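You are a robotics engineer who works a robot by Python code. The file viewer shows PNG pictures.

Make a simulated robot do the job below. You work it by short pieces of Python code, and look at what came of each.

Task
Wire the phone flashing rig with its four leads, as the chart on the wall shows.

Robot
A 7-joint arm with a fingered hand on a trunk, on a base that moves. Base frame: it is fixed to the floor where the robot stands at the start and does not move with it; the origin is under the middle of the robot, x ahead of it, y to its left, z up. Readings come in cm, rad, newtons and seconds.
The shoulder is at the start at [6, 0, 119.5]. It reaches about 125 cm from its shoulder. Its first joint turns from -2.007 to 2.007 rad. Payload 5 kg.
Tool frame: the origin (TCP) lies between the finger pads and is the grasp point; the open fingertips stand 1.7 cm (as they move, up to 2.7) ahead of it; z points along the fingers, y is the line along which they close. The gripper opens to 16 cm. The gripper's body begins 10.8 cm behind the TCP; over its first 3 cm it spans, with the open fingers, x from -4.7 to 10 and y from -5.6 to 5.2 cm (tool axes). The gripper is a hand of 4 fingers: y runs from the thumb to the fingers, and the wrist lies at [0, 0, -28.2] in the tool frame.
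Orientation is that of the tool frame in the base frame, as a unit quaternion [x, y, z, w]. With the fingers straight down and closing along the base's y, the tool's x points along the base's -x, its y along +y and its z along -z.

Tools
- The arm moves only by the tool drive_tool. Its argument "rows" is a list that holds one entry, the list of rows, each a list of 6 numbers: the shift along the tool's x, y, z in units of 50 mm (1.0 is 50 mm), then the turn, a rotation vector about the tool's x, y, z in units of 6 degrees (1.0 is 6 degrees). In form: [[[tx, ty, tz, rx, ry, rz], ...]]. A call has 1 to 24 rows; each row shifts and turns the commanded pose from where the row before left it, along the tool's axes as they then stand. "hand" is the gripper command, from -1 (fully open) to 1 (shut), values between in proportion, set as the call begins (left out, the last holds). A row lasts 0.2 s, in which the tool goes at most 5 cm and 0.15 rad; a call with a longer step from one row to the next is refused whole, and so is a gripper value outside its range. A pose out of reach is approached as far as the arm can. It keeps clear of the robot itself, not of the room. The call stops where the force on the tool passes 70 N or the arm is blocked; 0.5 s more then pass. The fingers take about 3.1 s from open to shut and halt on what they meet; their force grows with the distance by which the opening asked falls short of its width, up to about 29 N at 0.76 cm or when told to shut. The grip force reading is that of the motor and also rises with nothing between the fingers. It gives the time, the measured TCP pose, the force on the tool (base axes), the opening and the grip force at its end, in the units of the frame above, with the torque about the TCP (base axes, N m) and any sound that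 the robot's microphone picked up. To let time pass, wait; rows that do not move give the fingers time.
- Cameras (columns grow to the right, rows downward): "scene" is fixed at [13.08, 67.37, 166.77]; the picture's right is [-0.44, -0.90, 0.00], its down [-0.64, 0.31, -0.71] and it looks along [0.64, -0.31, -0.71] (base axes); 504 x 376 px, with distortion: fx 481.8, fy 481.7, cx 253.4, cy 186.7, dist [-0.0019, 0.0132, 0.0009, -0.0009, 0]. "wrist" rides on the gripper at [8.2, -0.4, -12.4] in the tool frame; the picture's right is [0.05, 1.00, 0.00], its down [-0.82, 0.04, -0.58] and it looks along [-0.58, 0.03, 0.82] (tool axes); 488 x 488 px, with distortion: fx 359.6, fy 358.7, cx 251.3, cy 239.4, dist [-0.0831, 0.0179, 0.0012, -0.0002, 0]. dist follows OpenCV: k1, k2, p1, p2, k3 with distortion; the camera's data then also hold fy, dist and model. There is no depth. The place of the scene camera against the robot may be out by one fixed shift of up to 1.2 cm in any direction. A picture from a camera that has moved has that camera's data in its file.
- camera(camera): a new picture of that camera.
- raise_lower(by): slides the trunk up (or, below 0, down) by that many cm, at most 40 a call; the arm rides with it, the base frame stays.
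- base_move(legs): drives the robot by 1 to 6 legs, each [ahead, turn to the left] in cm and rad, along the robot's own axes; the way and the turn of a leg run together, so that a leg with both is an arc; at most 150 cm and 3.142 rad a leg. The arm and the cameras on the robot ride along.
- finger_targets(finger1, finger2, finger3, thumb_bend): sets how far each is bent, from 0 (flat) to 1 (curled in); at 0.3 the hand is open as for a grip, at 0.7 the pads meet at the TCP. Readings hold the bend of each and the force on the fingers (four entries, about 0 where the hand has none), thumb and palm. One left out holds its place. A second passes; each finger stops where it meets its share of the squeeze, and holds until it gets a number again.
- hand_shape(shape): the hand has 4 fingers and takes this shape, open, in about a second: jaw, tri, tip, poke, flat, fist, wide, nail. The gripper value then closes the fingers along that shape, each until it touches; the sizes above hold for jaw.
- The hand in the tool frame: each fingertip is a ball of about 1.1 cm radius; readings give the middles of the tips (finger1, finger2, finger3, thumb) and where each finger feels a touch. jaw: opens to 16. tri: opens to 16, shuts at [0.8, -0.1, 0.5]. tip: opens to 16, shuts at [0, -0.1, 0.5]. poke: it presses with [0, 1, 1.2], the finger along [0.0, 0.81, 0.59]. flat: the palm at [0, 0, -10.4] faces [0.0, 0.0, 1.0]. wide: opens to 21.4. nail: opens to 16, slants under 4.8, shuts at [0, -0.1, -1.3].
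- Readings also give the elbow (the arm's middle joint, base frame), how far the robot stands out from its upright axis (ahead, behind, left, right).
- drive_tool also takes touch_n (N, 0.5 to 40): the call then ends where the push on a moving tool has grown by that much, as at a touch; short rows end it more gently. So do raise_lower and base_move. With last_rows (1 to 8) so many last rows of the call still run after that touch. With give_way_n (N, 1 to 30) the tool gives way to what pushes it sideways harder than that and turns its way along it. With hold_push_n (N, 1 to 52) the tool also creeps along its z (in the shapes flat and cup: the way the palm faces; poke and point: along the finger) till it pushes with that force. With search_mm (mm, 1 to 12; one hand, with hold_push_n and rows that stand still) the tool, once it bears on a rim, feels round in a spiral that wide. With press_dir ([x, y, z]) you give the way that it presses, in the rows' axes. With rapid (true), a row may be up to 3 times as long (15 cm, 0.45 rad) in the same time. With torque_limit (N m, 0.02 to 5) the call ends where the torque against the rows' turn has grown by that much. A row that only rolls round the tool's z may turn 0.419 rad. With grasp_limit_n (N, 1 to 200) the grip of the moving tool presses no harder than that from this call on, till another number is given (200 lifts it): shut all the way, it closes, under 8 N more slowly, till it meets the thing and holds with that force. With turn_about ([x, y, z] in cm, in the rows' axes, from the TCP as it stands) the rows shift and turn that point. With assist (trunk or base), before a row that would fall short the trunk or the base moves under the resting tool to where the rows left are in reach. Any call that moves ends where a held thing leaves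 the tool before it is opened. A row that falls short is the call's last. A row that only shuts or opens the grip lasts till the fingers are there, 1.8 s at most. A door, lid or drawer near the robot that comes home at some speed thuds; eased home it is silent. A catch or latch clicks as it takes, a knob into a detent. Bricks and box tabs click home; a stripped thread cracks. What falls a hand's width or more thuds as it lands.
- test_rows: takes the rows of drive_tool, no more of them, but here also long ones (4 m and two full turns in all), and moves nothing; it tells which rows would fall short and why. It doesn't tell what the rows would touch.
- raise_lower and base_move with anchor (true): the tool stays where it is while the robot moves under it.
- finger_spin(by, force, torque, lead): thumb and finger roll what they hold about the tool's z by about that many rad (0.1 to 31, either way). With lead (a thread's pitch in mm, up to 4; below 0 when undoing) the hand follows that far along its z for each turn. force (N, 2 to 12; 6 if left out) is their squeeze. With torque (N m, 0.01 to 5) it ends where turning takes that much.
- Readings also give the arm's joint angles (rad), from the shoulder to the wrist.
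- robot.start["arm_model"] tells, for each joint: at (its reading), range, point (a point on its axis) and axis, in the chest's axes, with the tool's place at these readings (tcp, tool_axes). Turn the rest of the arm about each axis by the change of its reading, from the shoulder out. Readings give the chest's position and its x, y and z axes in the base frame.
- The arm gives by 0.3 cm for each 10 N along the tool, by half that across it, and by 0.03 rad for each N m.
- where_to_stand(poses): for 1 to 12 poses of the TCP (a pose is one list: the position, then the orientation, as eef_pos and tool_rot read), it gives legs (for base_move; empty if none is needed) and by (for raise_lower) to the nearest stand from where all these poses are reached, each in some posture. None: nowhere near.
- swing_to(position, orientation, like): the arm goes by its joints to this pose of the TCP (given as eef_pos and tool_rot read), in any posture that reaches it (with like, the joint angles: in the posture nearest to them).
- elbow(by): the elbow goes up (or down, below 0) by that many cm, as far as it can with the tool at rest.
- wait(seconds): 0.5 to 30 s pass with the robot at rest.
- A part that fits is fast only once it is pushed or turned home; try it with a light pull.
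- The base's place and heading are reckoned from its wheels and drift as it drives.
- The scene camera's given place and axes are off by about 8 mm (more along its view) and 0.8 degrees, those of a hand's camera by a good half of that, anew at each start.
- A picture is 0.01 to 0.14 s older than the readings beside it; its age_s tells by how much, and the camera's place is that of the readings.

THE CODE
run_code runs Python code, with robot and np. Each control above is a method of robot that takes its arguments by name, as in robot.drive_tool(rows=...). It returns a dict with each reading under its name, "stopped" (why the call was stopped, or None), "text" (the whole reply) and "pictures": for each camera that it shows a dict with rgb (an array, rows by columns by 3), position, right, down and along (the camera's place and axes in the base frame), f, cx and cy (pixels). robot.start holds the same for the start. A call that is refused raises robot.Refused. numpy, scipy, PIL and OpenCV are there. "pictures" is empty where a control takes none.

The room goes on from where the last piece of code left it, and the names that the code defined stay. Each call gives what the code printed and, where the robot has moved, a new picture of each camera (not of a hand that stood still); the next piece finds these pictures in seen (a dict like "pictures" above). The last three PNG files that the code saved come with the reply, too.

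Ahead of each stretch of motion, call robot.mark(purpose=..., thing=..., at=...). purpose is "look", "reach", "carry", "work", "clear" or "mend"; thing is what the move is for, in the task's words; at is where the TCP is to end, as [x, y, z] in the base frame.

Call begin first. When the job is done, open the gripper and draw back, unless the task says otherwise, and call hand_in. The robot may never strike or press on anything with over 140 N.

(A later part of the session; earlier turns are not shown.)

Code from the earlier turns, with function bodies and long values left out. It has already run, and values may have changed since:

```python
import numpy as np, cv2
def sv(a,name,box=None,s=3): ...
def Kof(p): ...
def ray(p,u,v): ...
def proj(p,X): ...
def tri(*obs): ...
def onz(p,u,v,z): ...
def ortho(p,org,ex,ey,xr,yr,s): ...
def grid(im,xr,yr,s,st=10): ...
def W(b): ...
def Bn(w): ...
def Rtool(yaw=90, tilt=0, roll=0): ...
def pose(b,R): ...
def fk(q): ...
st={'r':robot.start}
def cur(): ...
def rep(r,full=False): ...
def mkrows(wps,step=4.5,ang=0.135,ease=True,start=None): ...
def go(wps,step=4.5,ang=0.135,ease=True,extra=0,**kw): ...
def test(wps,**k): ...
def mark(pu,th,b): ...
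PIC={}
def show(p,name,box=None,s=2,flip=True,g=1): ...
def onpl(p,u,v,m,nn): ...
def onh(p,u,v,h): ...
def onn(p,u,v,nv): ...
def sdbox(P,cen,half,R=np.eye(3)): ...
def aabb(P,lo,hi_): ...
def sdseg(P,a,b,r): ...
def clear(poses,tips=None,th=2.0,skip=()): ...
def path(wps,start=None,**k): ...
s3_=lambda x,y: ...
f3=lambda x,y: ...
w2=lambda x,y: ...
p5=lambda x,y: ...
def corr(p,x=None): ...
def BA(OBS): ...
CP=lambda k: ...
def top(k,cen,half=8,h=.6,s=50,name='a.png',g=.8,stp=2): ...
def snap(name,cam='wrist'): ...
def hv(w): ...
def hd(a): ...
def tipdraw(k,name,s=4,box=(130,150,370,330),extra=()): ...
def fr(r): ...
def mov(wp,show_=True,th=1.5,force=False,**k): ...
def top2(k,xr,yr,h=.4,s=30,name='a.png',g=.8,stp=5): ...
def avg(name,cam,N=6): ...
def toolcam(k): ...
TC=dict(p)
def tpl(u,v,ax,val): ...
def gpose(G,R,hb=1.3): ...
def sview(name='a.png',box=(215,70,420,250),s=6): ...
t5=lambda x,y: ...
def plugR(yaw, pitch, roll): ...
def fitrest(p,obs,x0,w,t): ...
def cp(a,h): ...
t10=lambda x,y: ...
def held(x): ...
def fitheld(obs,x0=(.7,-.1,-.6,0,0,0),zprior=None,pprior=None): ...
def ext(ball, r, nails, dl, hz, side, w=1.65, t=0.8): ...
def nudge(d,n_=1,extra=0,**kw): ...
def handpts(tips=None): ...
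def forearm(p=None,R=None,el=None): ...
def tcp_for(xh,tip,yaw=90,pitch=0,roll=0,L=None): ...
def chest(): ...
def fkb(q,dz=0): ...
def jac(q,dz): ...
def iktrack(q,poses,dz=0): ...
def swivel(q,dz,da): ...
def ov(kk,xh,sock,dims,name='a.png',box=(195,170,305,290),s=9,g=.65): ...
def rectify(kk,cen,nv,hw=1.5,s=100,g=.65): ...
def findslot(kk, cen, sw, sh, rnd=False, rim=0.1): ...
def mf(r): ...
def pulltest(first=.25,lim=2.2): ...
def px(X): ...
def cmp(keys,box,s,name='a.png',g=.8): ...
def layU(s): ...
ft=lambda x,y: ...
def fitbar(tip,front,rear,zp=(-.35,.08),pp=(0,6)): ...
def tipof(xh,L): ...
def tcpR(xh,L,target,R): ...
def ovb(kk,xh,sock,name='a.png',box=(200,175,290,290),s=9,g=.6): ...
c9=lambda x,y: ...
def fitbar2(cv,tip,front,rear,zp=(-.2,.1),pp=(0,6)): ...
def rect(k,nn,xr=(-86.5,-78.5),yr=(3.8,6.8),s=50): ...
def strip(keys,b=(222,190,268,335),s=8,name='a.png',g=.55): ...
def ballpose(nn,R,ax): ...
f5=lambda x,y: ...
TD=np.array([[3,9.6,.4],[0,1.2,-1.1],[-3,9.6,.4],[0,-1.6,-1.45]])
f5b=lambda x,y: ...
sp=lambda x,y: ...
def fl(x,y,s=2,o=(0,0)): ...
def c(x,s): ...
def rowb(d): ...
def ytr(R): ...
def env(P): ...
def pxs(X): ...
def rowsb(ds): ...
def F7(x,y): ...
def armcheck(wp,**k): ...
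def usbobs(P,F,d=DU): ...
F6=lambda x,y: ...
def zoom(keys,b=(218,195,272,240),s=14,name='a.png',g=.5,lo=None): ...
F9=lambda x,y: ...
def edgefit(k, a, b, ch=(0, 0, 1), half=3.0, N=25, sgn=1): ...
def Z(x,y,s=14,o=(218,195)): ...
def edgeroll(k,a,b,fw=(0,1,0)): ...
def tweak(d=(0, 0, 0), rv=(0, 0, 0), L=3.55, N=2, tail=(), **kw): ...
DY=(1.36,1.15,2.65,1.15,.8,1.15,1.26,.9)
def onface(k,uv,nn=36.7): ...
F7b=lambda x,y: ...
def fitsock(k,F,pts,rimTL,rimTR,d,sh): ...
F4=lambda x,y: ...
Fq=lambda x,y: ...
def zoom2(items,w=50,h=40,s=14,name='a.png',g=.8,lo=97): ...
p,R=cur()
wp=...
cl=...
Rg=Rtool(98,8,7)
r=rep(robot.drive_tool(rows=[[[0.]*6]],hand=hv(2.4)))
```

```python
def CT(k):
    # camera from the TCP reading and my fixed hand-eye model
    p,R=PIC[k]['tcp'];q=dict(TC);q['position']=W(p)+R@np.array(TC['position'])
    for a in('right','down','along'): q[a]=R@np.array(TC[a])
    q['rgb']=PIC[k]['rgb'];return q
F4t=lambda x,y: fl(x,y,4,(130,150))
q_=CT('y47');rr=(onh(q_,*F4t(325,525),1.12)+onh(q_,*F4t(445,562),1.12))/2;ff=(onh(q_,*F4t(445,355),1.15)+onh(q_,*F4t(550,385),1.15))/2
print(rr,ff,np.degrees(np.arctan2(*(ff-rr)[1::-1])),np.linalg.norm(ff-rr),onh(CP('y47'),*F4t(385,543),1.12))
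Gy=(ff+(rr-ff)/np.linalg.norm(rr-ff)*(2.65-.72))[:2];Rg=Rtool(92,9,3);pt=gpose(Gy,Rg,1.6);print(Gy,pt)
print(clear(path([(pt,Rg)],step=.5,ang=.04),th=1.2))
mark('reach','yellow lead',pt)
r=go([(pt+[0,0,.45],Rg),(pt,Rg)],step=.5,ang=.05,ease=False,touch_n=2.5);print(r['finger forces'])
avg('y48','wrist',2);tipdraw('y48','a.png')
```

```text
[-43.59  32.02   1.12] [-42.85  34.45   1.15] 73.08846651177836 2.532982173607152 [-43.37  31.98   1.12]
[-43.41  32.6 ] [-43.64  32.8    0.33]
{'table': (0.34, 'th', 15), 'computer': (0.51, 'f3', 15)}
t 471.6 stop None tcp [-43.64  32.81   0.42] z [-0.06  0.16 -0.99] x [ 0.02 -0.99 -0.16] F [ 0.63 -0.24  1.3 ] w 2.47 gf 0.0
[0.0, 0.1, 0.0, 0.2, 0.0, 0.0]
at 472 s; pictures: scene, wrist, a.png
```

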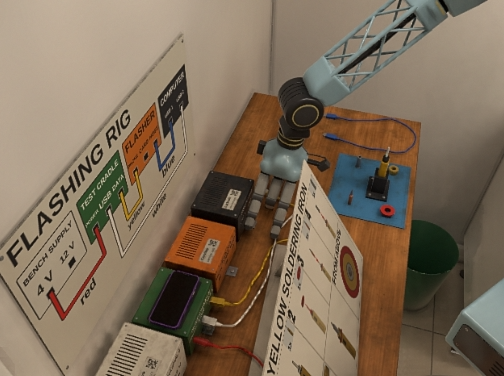

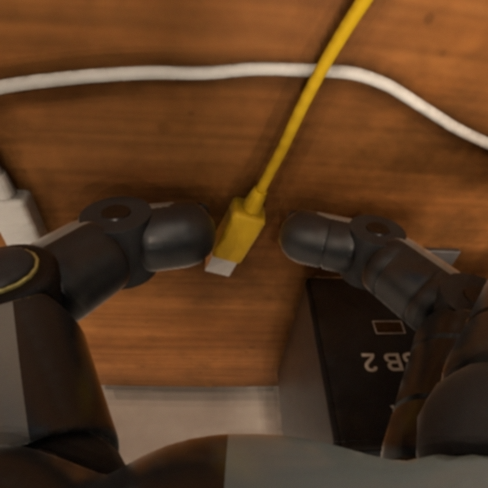

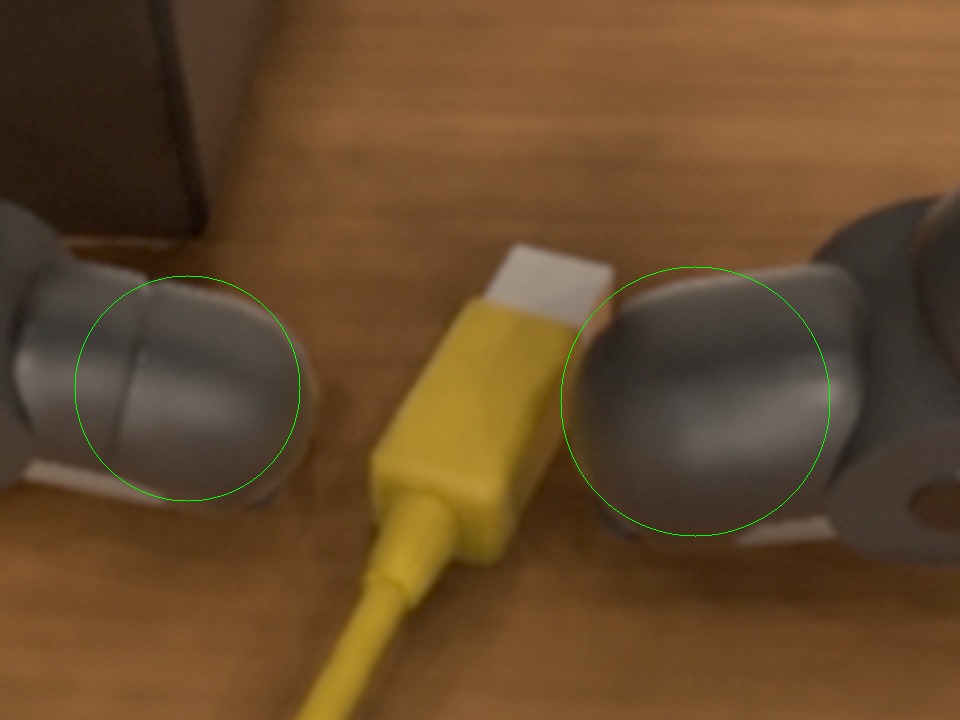

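```python
r=rep(robot.drive_tool(rows=[[[0.]*6]*3],hand=1,grasp_limit_n=12));print(r.get('touch'),r['finger forces'],r['bend'])
snap('y49');strip(['y48','y49'],(190,190,300,335),6)
```

```text
t 473.1 stop None tcp [-43.75  32.84   0.47] z [-0.06  0.15 -0.99] x [ 0.02 -0.99 -0.16] F [-2.41 -1.96  3.6 ] w 0.91 gf 12.1
[None, [0.35, 0.47, -0.86], None, [-0.2, -0.91, -0.83]] [0.0, 8.2, 0.0, 0.1, 8.4, 0.1] [0.1, 0.74, 0.13, 0.58]
at 473 s; pictures: scene, wrist, a.png
```

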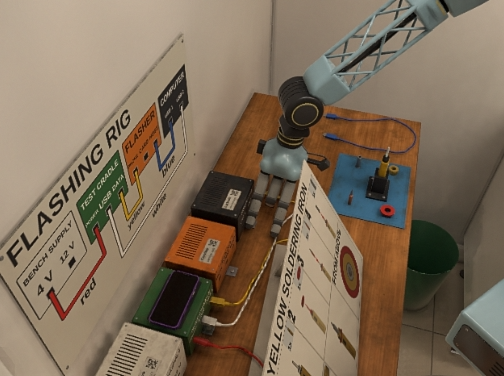

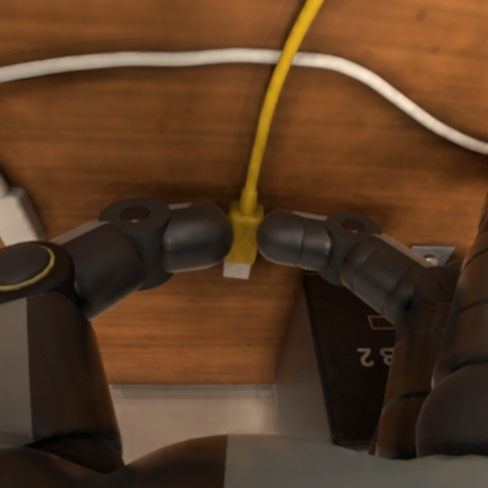

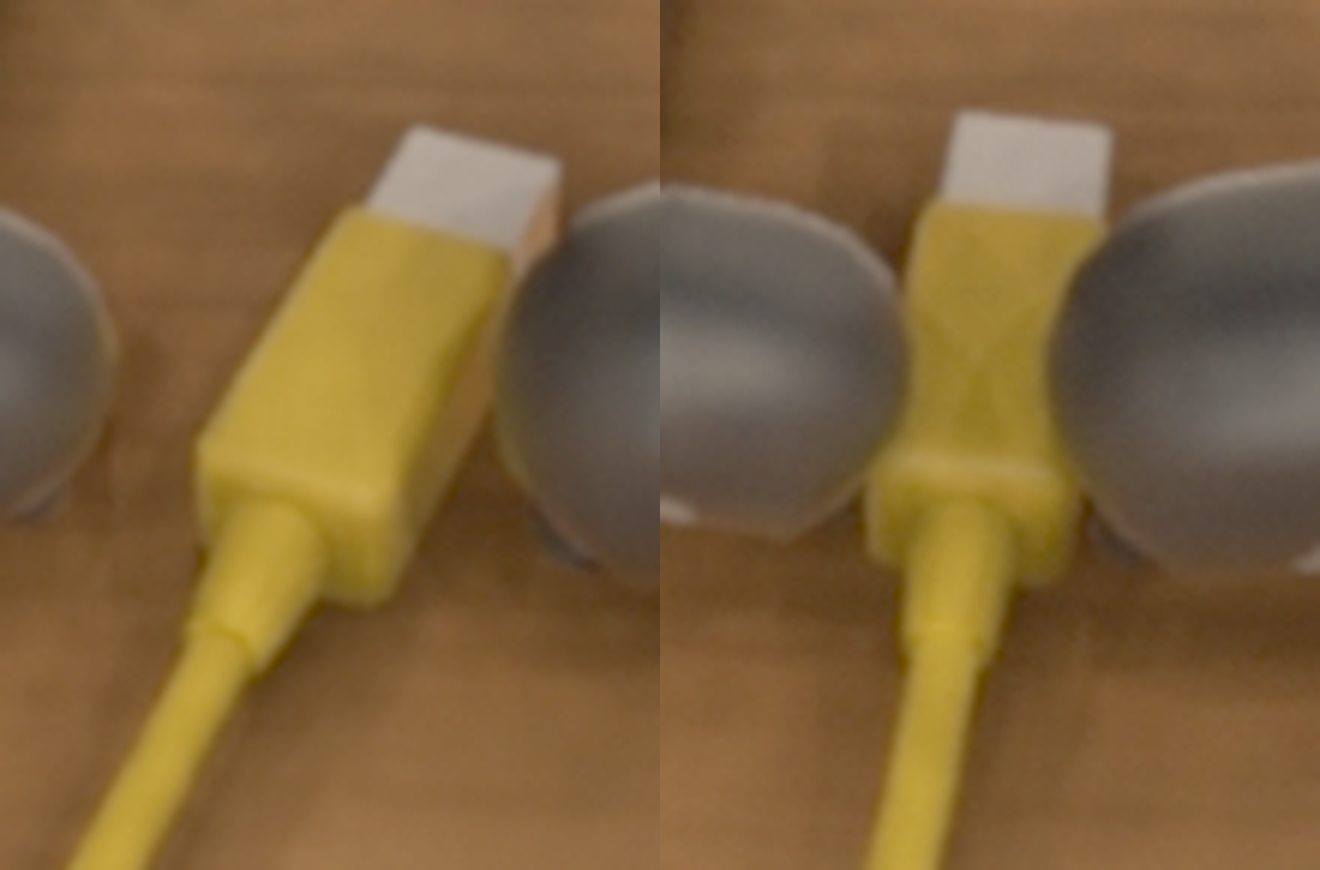

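```python
p,R=cur();mark('carry','yellow lead to FLASHER PHONE',(-71.3,32.8,3.3))
wp=[(p+[0,-.05,1.6],R),((-46,32.6,4),Rtool(95,4,4)),((-53,32.7,4.8),Rtool(97,-1,4)),((-62,32.8,5.2),Rtool(97,-2,5))]
cl=clear(path(wp,step=2.3)[1:],tips=TD,th=1.2,skip=('table',));print(cl)
if min(v[0] for v in cl.values())>.24:
    r=go(wp,step=2.3,grasp_limit_n=20);print(r.get('touch'),r['finger forces'],r['bend'])
    snap('y50');strip(['y49','y50'],(190,190,300,335),6);show(PIC['y50'],'b.png',None,2,g=.7)
```

```text
{'computer': (0.06, 'f3', 0), 'flasher': (0.77, 'f3', 32), 'board': (1.07, 'cam', 24)}
at 473 s; pictures: none, as the robot has not moved
```

```python
wp=[(p+[0,-.35,1.6],Rtool(94,8,3.5)),((-46,32.5,4),Rtool(96,4,4)),((-53,32.7,4.8),Rtool(97,-1,4)),((-62,32.8,5.2),Rtool(97,-2,5))]
cl=clear(path(wp,step=2.3)[2:],tips=TD,th=1.2,skip=('table',));print(cl)
if min(v[0] for v in cl.values())>.15:
    r=go(wp,step=2.3,grasp_limit_n=20);print(r.get('touch'),r['finger forces'],r['bend'])
    snap('y50');strip(['y49','y50'],(190,190,300,335),6);show(PIC['y50'],'b.png',None,2,g=.7)
```

```text
{'computer': (0.37, 'f3', 0), 'flasher': (0.77, 'f3', 31), 'board': (1.08, 'cam', 23)}
t 475.9 stop None tcp [-62.    33.02   4.78] z [-0.07 -0.04 -1.  ] x [ 0.12 -0.99  0.03] F [-0.67 -0.89 -1.1 ] w 0.61 gf 20.4
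[None, [0.37, 0.58, -0.74], None, [-0.05, -0.87, -0.8]] [0.1, 15.8, 0.0, 0.0, 16.0, 0.1] [0.17, 0.74, 0.15, 0.59]
at 476 s; pictures: scene, wrist, a.png, b.png
```

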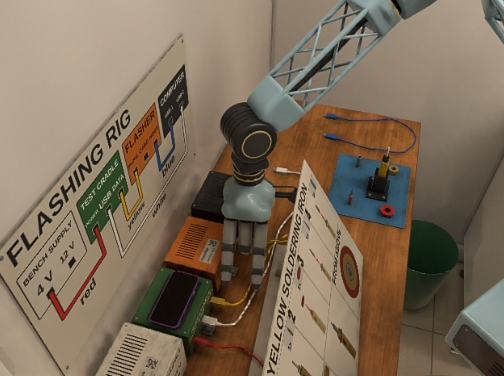

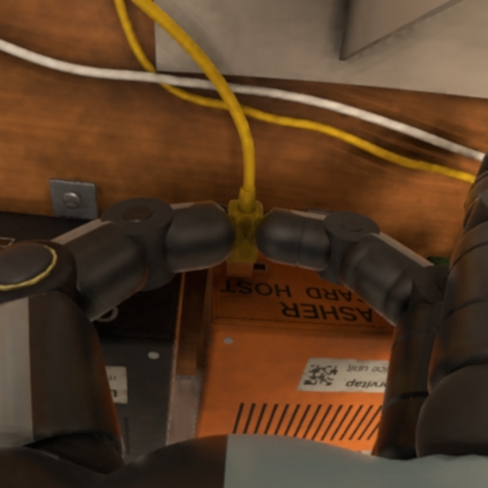

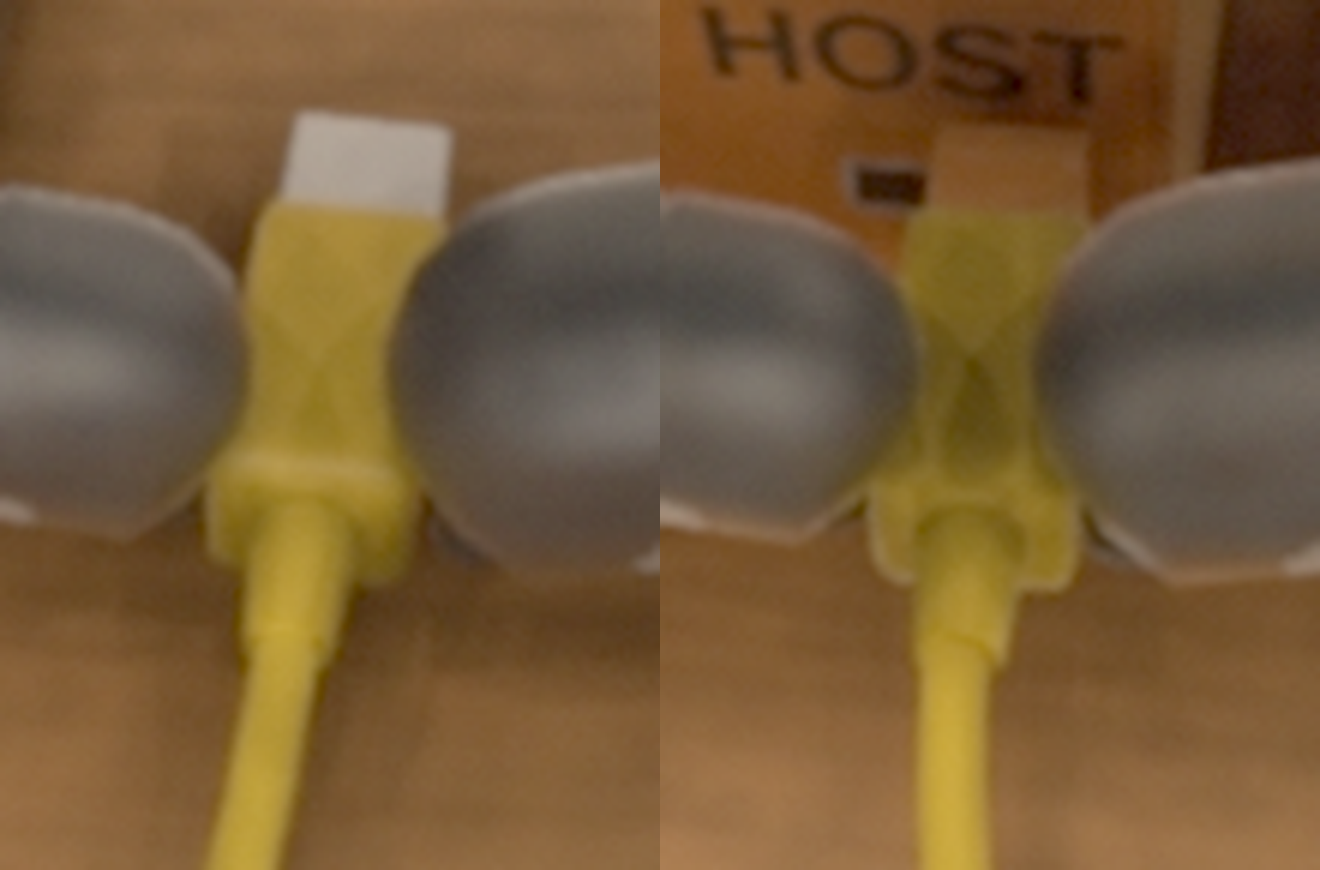

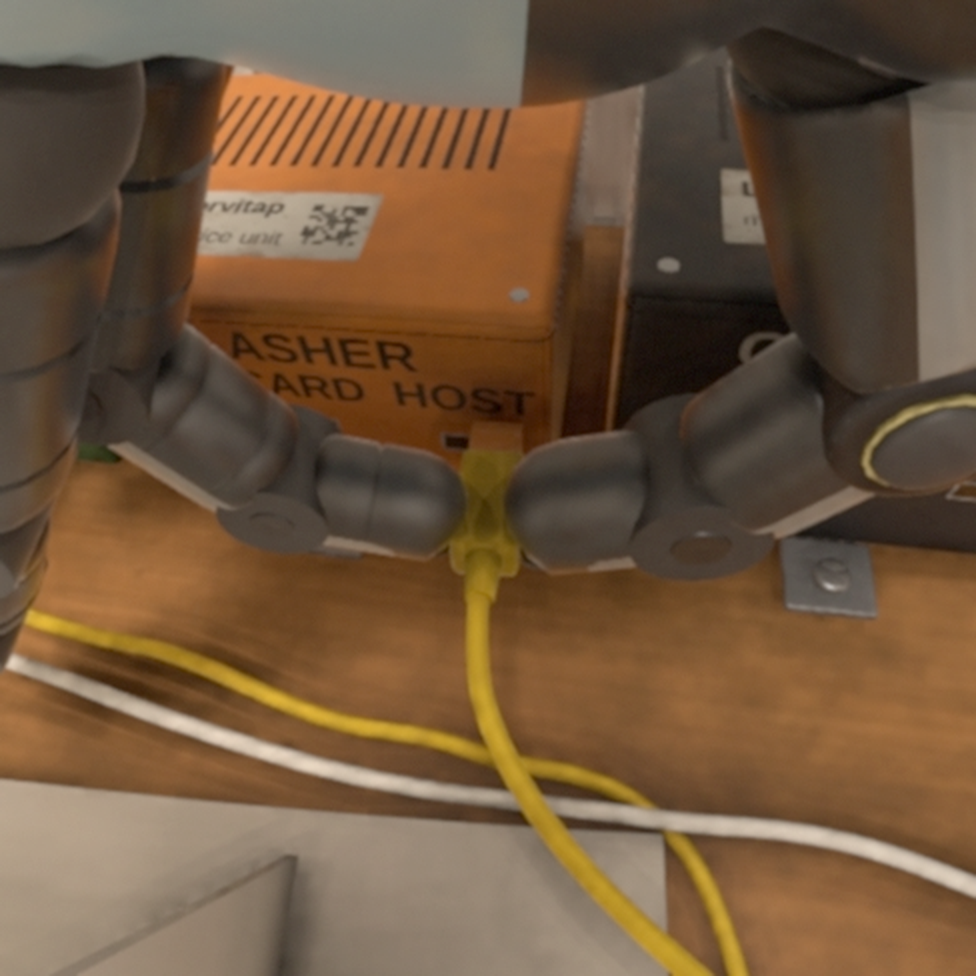

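```python
r=rep(robot.finger_targets(finger1=0,finger3=0));print(r.get('touch'),r['finger forces'],r['bend'],r['fingertips'])
avg('y51','wrist',3);strip(['y50','y51'],(190,170,300,335),6)
```

```text
t 476.8 stop None tcp [-61.93  32.81   4.84] z [-0.08 -0.04 -1.  ] x [ 0.12 -0.99  0.03] F [ 0.42 -0.16 -0.2 ] w 11.43 gf 16.1
[None, [0.3, 0.6, -0.69], None, [-0.1, -0.89, -0.72]] [0.1, 15.8, 0.0, 0.1, 16.2, 0.0] [0.14, 0.74, 0.14, 0.59] [[2.99, 10.84, -0.04], [0.01, 1.27, -1.17], [-3.08, 10.92, -0.21], [0.01, -1.64, -1.4]]
at 477 s; pictures: scene, wrist, a.png
```

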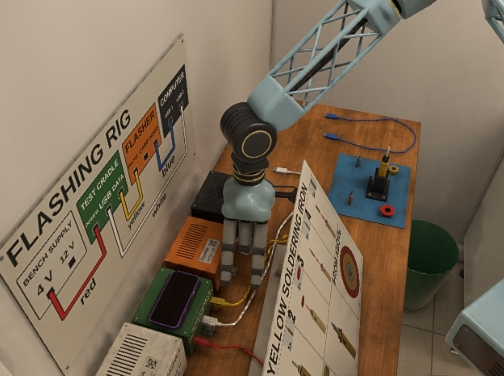

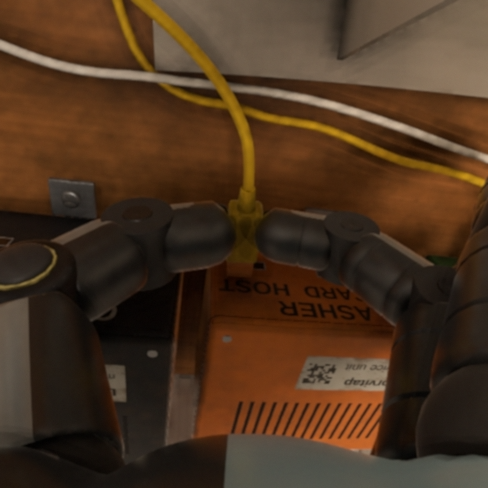

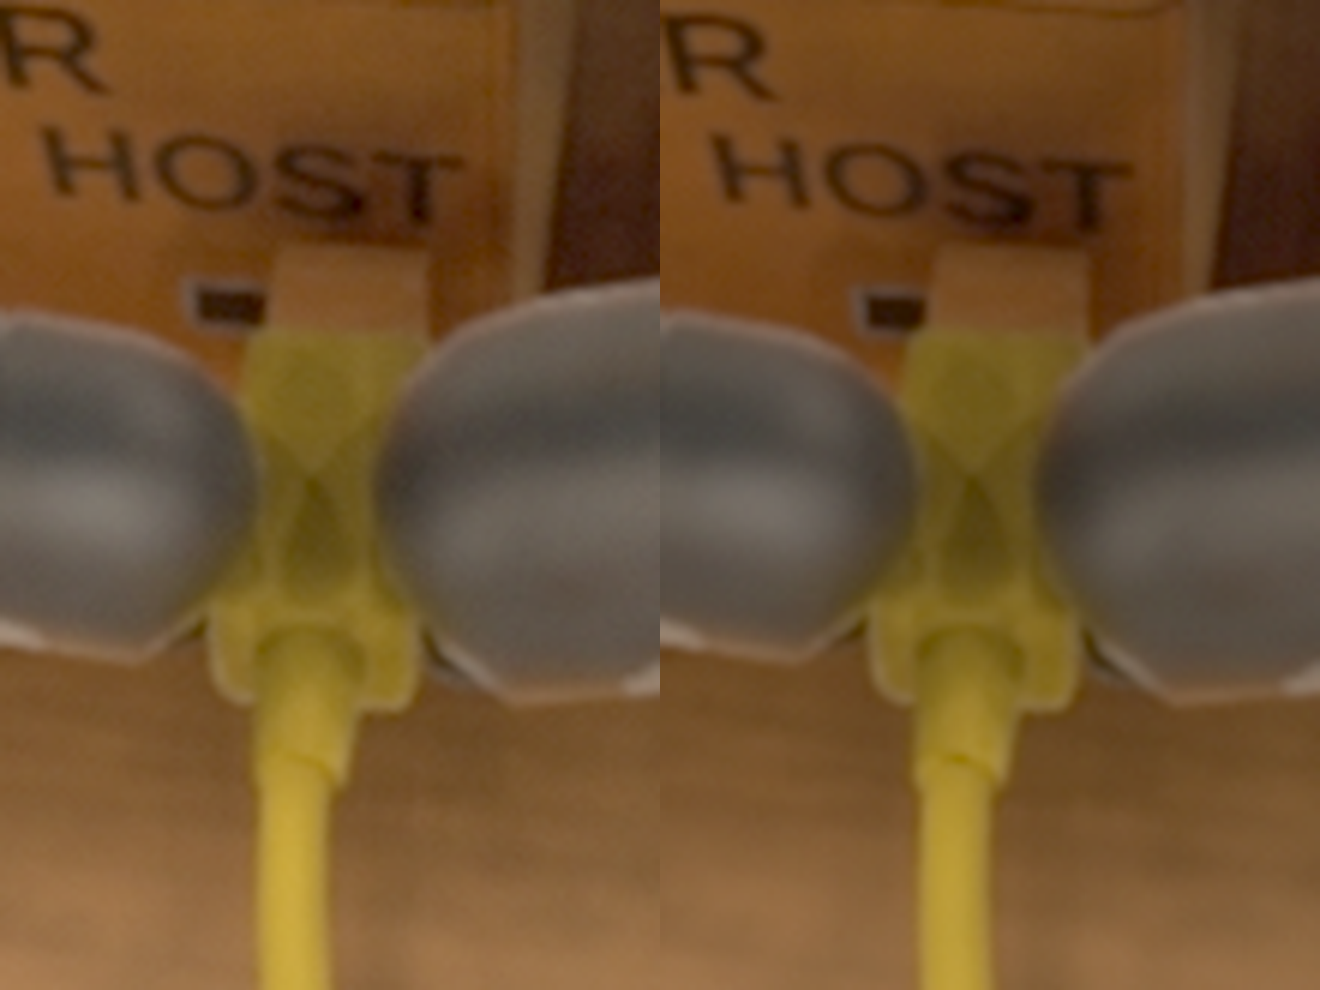

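```python
r=rep(robot.finger_targets(finger1=0,finger3=0));print(r.get('touch'),r['finger forces'],r['bend'],r['fingertips'])
avg('y52','wrist',3);strip(['y51','y52'],(190,170,300,335),6)
```

```text
t 477.7 stop None tcp [-61.93  32.81   4.83] z [-0.08 -0.04 -1.  ] x [ 0.12 -0.99  0.03] F [-0.06  0.36  0.1 ] w 11.46 gf 15.9
[None, [0.3, 0.64, -0.73], None, [-0.15, -0.79, -0.83]] [0.0, 15.8, 0.0, 0.0, 16.1, 0.0] [0.14, 0.74, 0.14, 0.59] [[2.97, 10.78, -0.27], [0.01, 1.27, -1.17], [-3.08, 10.92, -0.21], [0.01, -1.64, -1.4]]
at 478 s; pictures: scene, wrist, a.png
```

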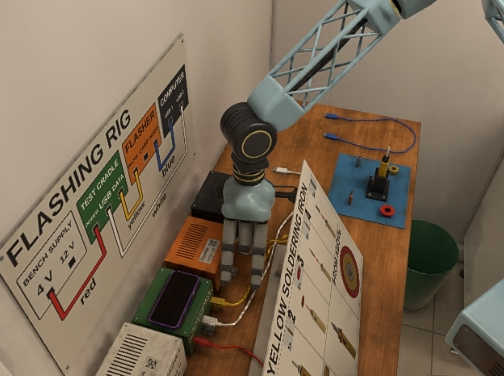

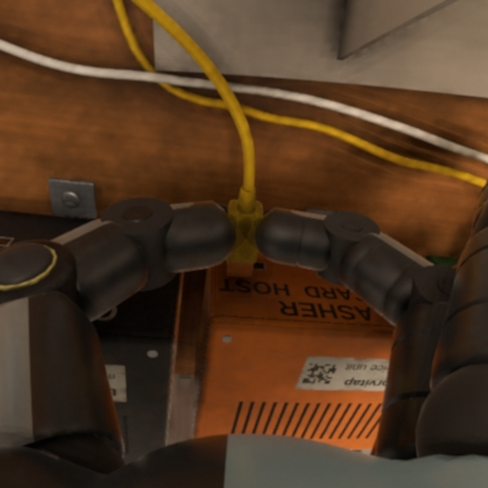

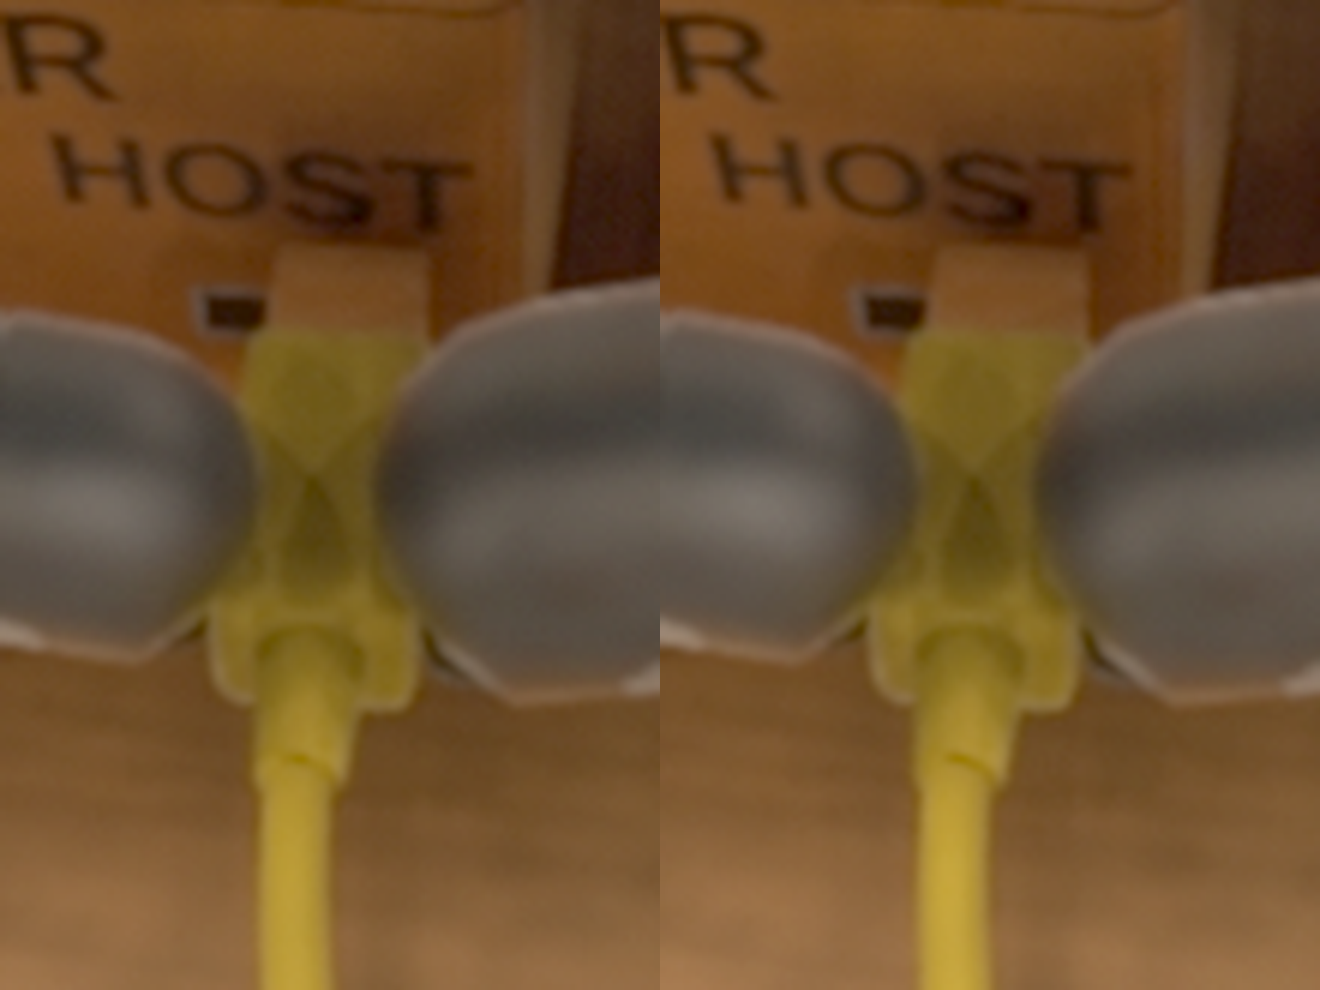

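```python
r=rep(robot.finger_targets(finger1=.35,finger3=.35));print(r['finger forces'],r['bend'])
r=rep(robot.finger_targets(finger1=0,finger3=0));print(r.get('touch'),r['finger forces'],r['bend'],r['fingertips'])
avg('y53','wrist',3);strip(['y52','y53'],(190,170,300,335),6)
```

```text
t 478.6 stop None tcp [-61.93  32.81   4.83] z [-0.08 -0.04 -1.  ] x [ 0.12 -0.99  0.03] F [0.29 0.27 0.3 ] w 11.65 gf 16.2
[0.0, 15.8, 0.0, 0.1, 15.9, 0.1] [0.13, 0.74, 0.13, 0.59]
t 479.5 stop None tcp [-61.93  32.81   4.83] z [-0.08 -0.04 -1.  ] x [ 0.12 -0.99  0.03] F [ 0.14 -0.01  0.2 ] w 11.83 gf 16.3
[None, [0.32, 0.61, -0.69], None, [-0.15, -0.89, -0.83]] [0.0, 15.8, 0.0, 0.0, 16.0, 0.1] [0.11, 0.74, 0.11, 0.59] [[3.04, 11.2, -0.39], [0.01, 1.27, -1.17], [-2.92, 11.31, -0.52], [0.01, -1.64, -1.4]]
at 480 s; pictures: scene, wrist, a.png
```

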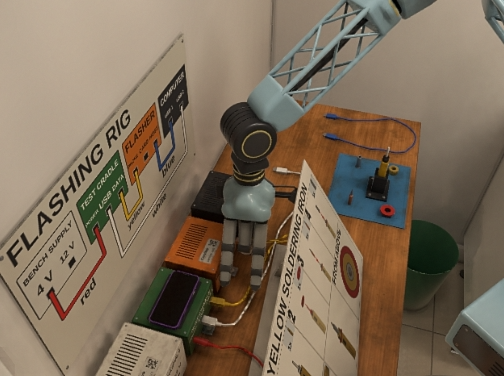

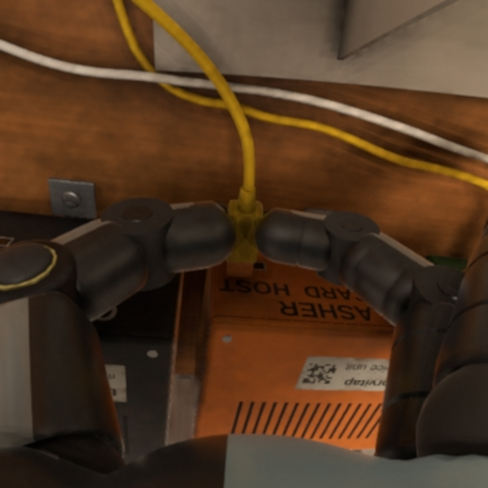

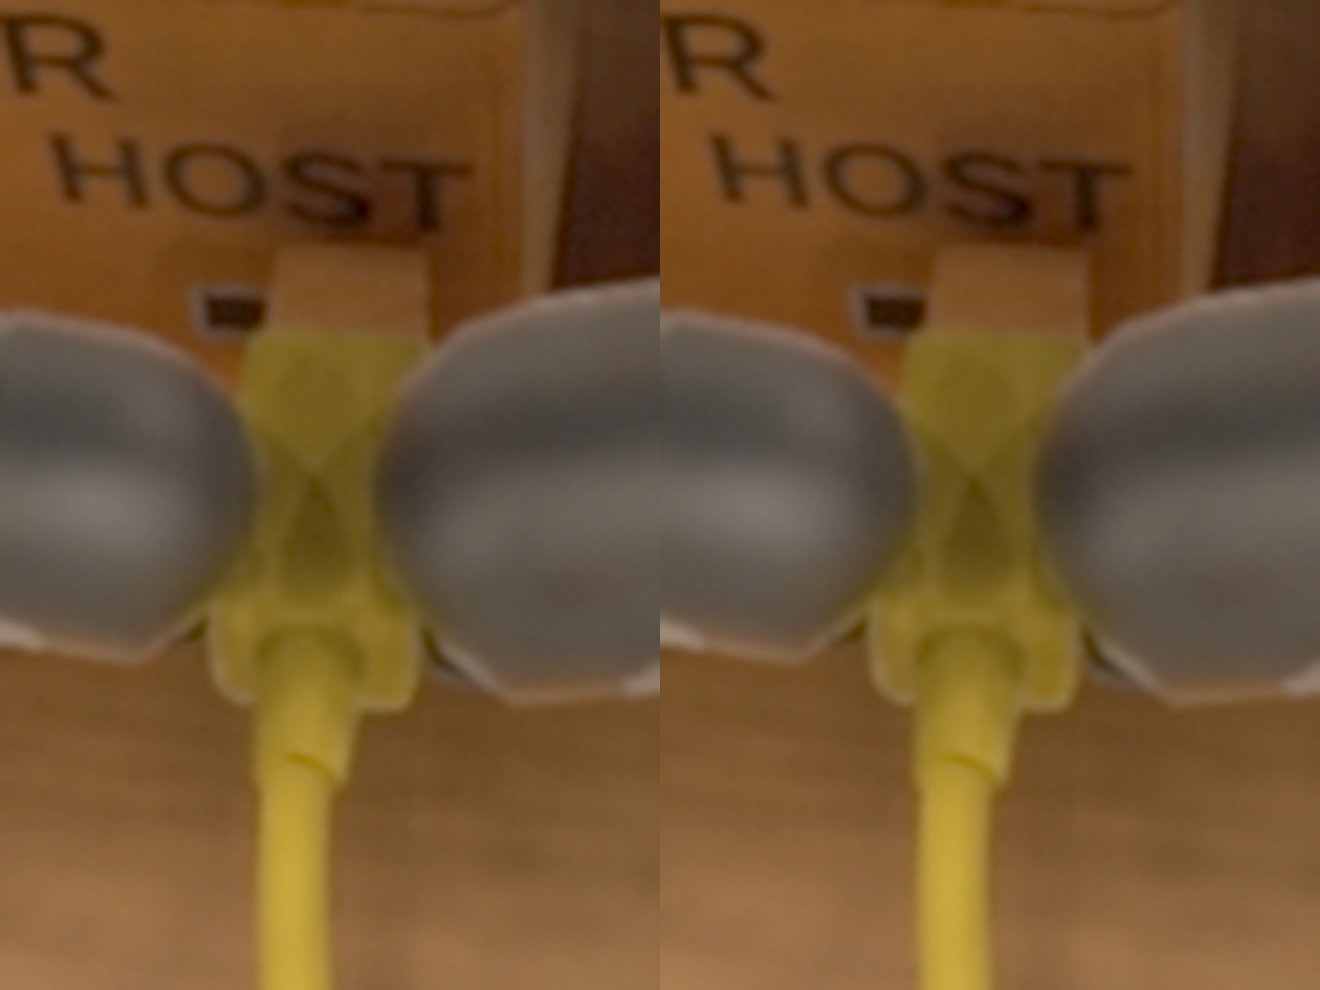

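```python
obs=usbobs(dict(tTL=(937,243),tTR=(1090,247),fTL=(908,331),fTR=(1100,337),rBL=(872,702),rBR=(1078,714)),F6,DY)
xh=fitheld(obs,(.6,-.2,-.2,0,-9,0),zprior=(-.3,.08),pprior=(-9,.5))
wp=[((-67.5,32.8,5.0),Rtool(97,-3,5)),((-71.4,32.6,4.9),Rtool(96,0,5))]
print(clear(path(wp,step=2.5),th=1.3))
r=go(wp,step=2.5,touch_n=None) if False else go(wp,step=2.5);print(r.get('touch'),r['finger forces'],r['bend'],r['fingertips'])
avg('y54','wrist',3);strip(['y53','y54'],(190,170,300,335),6);show(PIC['y54'],'b.png',None,2,g=.7)
```

```text
held [ 0.79 -0.19 -0.31 -2.46 -9.47 -2.72] sd [0.05 0.02 0.07 0.67 0.43 1.69] rms 0.6635492810589549
{'flasher': (1.02, 'f3', 0), 'cradle': (1.01, 'f3', 5), 'strut': (1.18, 'cam', 8)}
t 481.0 stop None tcp [-71.53  32.56   5.02] z [-0.09 -0.01 -1.  ] x [ 0.1  -0.99 -0.  ] F [-0.41 -1.47  0.5 ] w 11.98 gf 15.9
[None, [0.22, 0.5, -0.72], None, [-0.1, -0.85, -0.81]] [0.0, 15.8, 0.0, 0.1, 16.0, 0.0] [0.1, 0.74, 0.09, 0.59] [[2.88, 11.3, -0.52], [0.01, 1.27, -1.17], [-3.03, 11.43, -0.59], [0.01, -1.64, -1.4]]
at 481 s; pictures: scene, wrist, a.png, b.png
```

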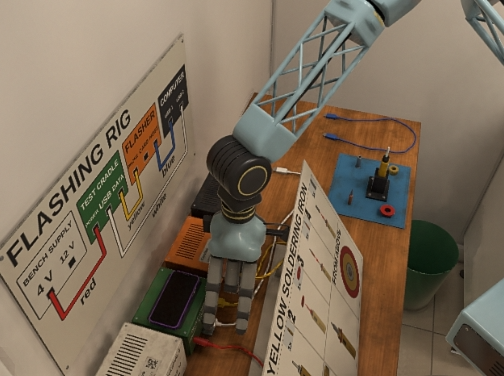

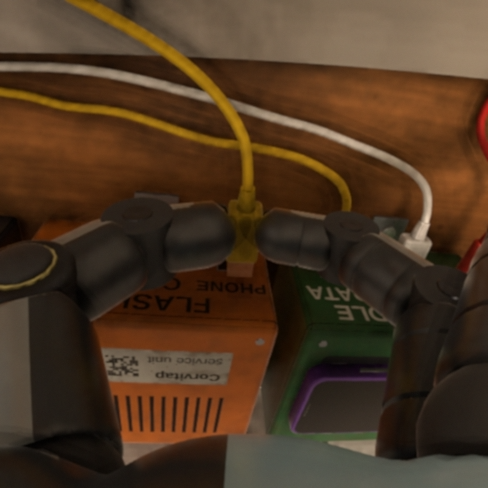

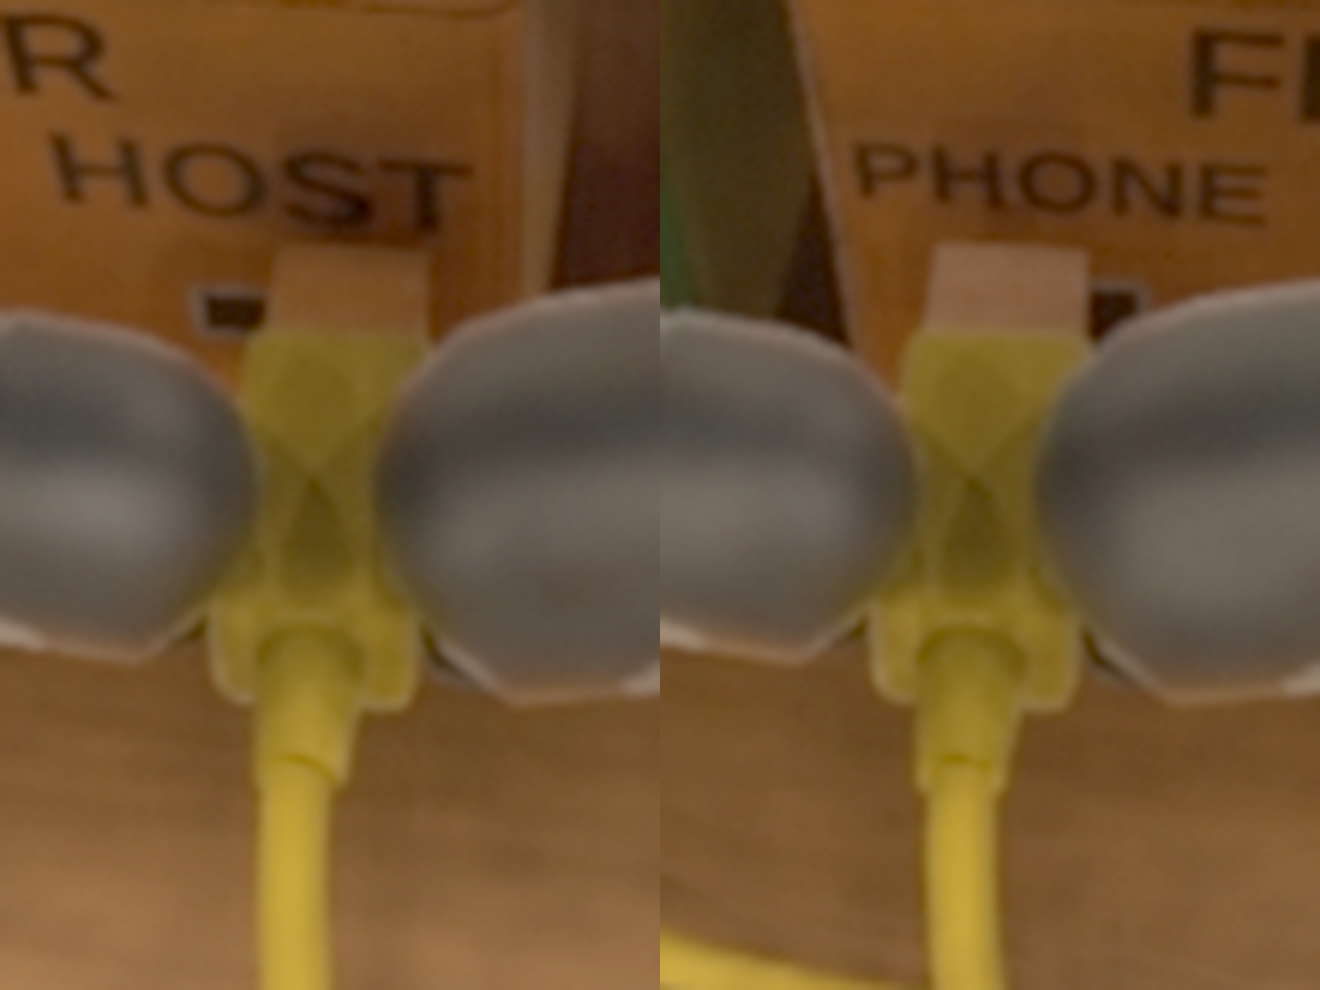

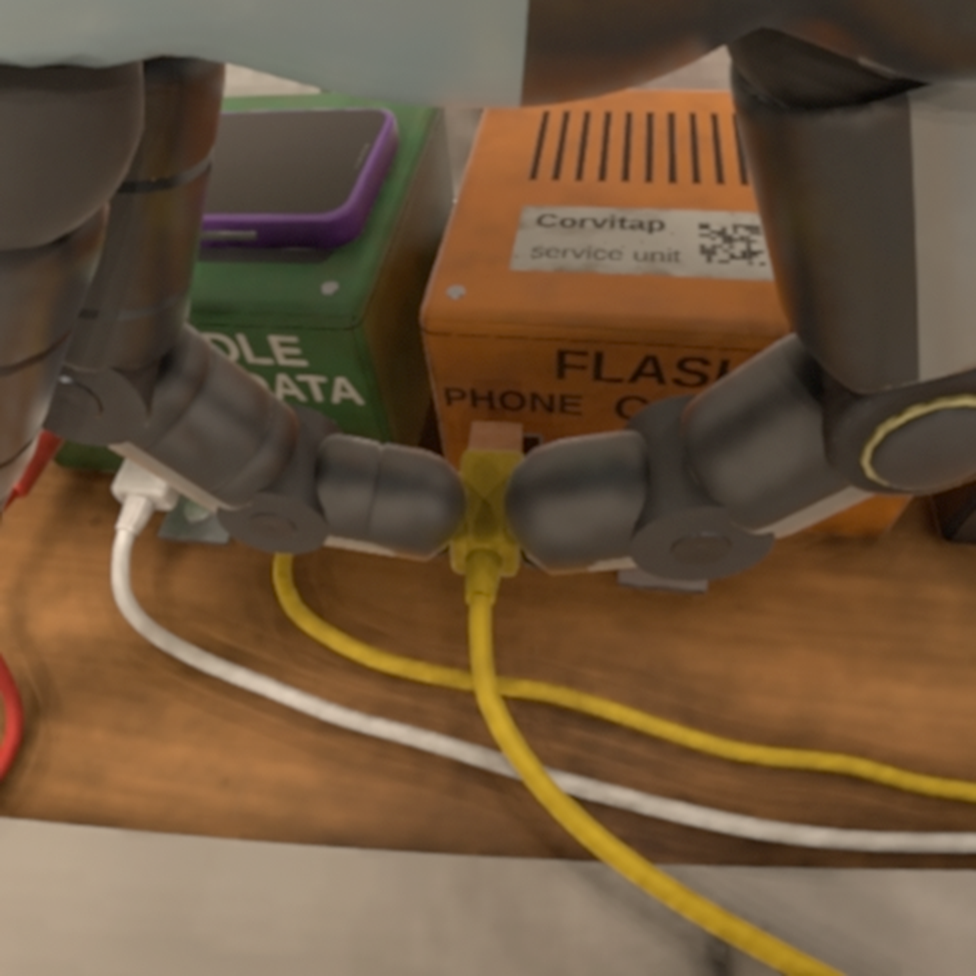

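```python
XP=np.array([-71.25,36.7,3.08])
for d_,yw in((-.7,96),(0,96),(.6,96),(.6,97),(1.15,97),(1.15,98),(1.15,99),(1.15,100)):
    Rg=Rtool(yw,9.5,3);q_=tcpR(xh,3.8,XP+[0,d_,0],Rg);print(d_,yw,q_,clear([(q_,Rg)],th=1.0))
Rt=Rtool(96.5,9.5,3);pt=tcpR(xh,3.8,XP-[0,.7,0],Rt);print(armcheck([(pt,Rt)]),clear(path([(pt,Rt)],step=.7,ang=.05),th=1))
```

```text
-0.7 96 [-71.3   33.01   2.93] {'cradle': (0.9, 'f3', 0), 'pUSB': (0.42, 'f3', 0)}
0 96 [-71.3   33.71   2.93] {'cradle': (0.2, 'f3', 0), 'pUSB': (0.42, 'f3', 0), 'pDATA': (0.98, 'f2', 0)}
0.6 96 [-71.3   34.31   2.93] {'cradle': (-0.4, 'f3', 0), 'pUSB': (0.42, 'f3', 0), 'pDATA': (0.77, 'f2', 0)}
0.6 97 [-71.25  34.31   2.93] {'cradle': (-0.2, 'f3', 0), 'flasher': (0.96, 'th', 0), 'pUSB': (0.4, 'f3', 0), 'pDATA': (0.83, 'f2', 0)}
1.15 97 [-71.25  34.86   2.93] {'cradle': (-0.75, 'f3', 0), 'flasher': (0.41, 'th', 0), 'pUSB': (0.4, 'f3', 0), 'pDATA': (0.78, 'f2', 0)}
1.15 98 [-71.19  34.86   2.93] {'cradle': (-0.54, 'f3', 0), 'flasher': (0.3, 'th', 0), 'pUSB': (0.39, 'f3', 0), 'pDATA': (0.83, 'f2', 0)}
1.15 99 [-71.14  34.86   2.93] {'cradle': (-0.34, 'f3', 0), 'flasher': (0.19, 'th', 0), 'pUSB': (0.37, 'f3', 0), 'pDATA': (0.88, 'f2', 0)}
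1.15 100 [-71.09  34.87   2.93] {'cradle': (-0.14, 'f3', 0), 'flasher': (0.08, 'th', 0), 'pUSB': (0.35, 'f3', 0), 'pDATA': (0.94, 'f2', 0)}
([6.1, 4.4, 2.7], array([ 0.08,  1.01,  0.87,  2.1 , -1.47,  0.6 , -0.53]), array([-44.5,   8.2,  64. ])) {'pUSB': (0.41, 'f3', 15)}
at 481 s; pictures: none, as the robot has not moved
```

```python
import inspect
print(xh, XP, pt)
print(cur())
```

```text
[ 0.79 -0.19 -0.31 -2.46 -9.47 -2.72] [-71.25  36.7    3.08] [-71.27  33.01   2.93]
(array([-71.53,  32.56,   5.02]), array([[-0.6 , -0.8 , -0.07],
       [-0.8 ,  0.6 ,  0.05],
       [-0.  ,  0.09, -1.  ]]))
at 481 s; pictures: none, as the robot has not moved
```

```python
avg('ph0','wrist',4);show(PIC['ph0'],'a.png',s=2,g=.7)
```

```text
at 481 s; pictures: a.png
```

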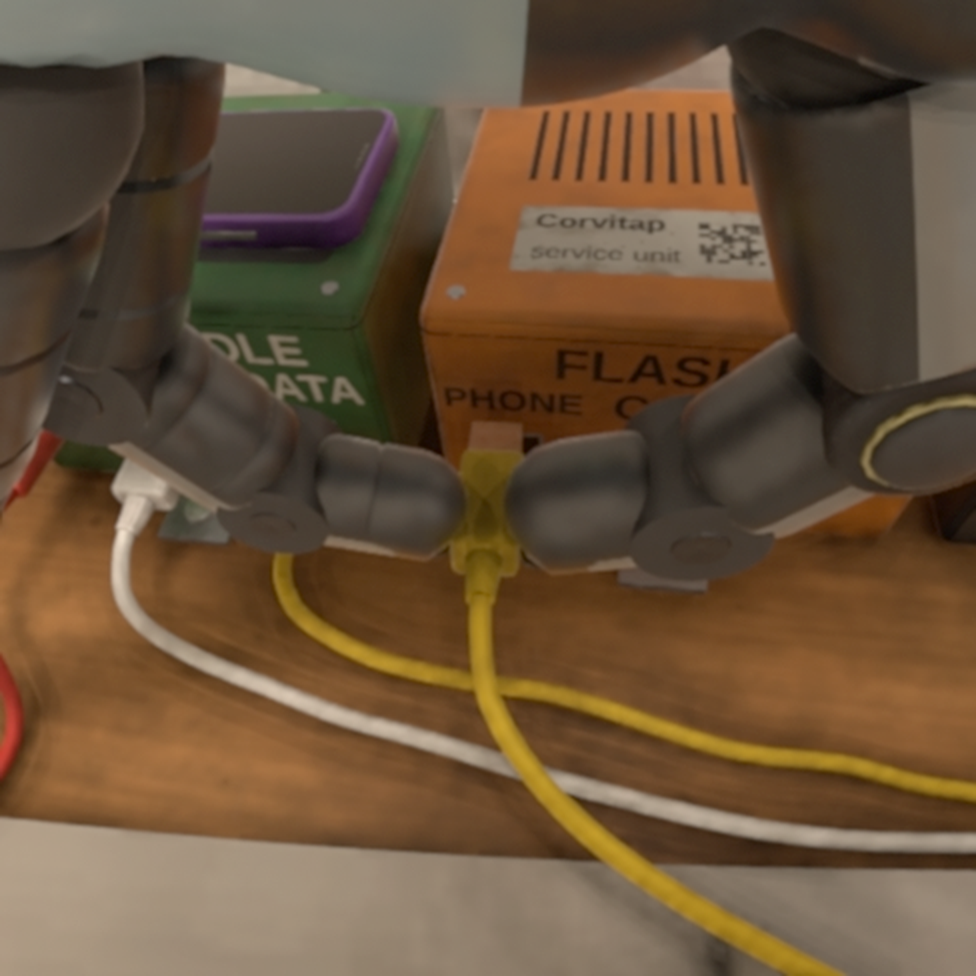

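```python
Rt=Rtool(96.5,9.5,3); pt=tcpR(xh,3.8,XP-[0,.7,0],Rt)
print(st['r']['fingertips'])
print(clear(path([(pt,Rt)],step=.6)))
mark('carry','yellow lead to FLASHER PHONE',pt)
r=go([(pt+[0,0,.25],Rt)],step=.6,ang=.05,touch_n=3)
print(r.get('touch'),r['fingertips'])
avg('ph1','wrist',6);ov('ph1',xh,XP,DY,box=(190,170,310,300),s=7)
```

```text
[[2.88, 11.3, -0.52], [0.01, 1.27, -1.17], [-3.03, 11.43, -0.59], [0.01, -1.64, -1.4]]
{'board': (1.69, 'wrist', 15), 'cradle': (1.0, 'f3', 15), 'pUSB': (0.41, 'f3', 15), 'pPOWER': (1.24, 'f3', 15), 'pDATA': (1.38, 'f2', 15)}
t 482.4 stop None tcp [-71.16  32.98   3.03] z [-0.07  0.15 -0.99] x [ 0.11 -0.98 -0.16] F [ 0.57  0.12 -0.4 ] w 11.98 gf 15.6
[None, [0.23, 0.47, -0.71], None, [-0.09, -0.95, -0.88]] [[2.88, 11.3, -0.52], [0.01, 1.27, -1.17], [-3.03, 11.43, -0.59], [0.01, -1.64, -1.4]]
at 482 s; pictures: scene, wrist, a.png
```

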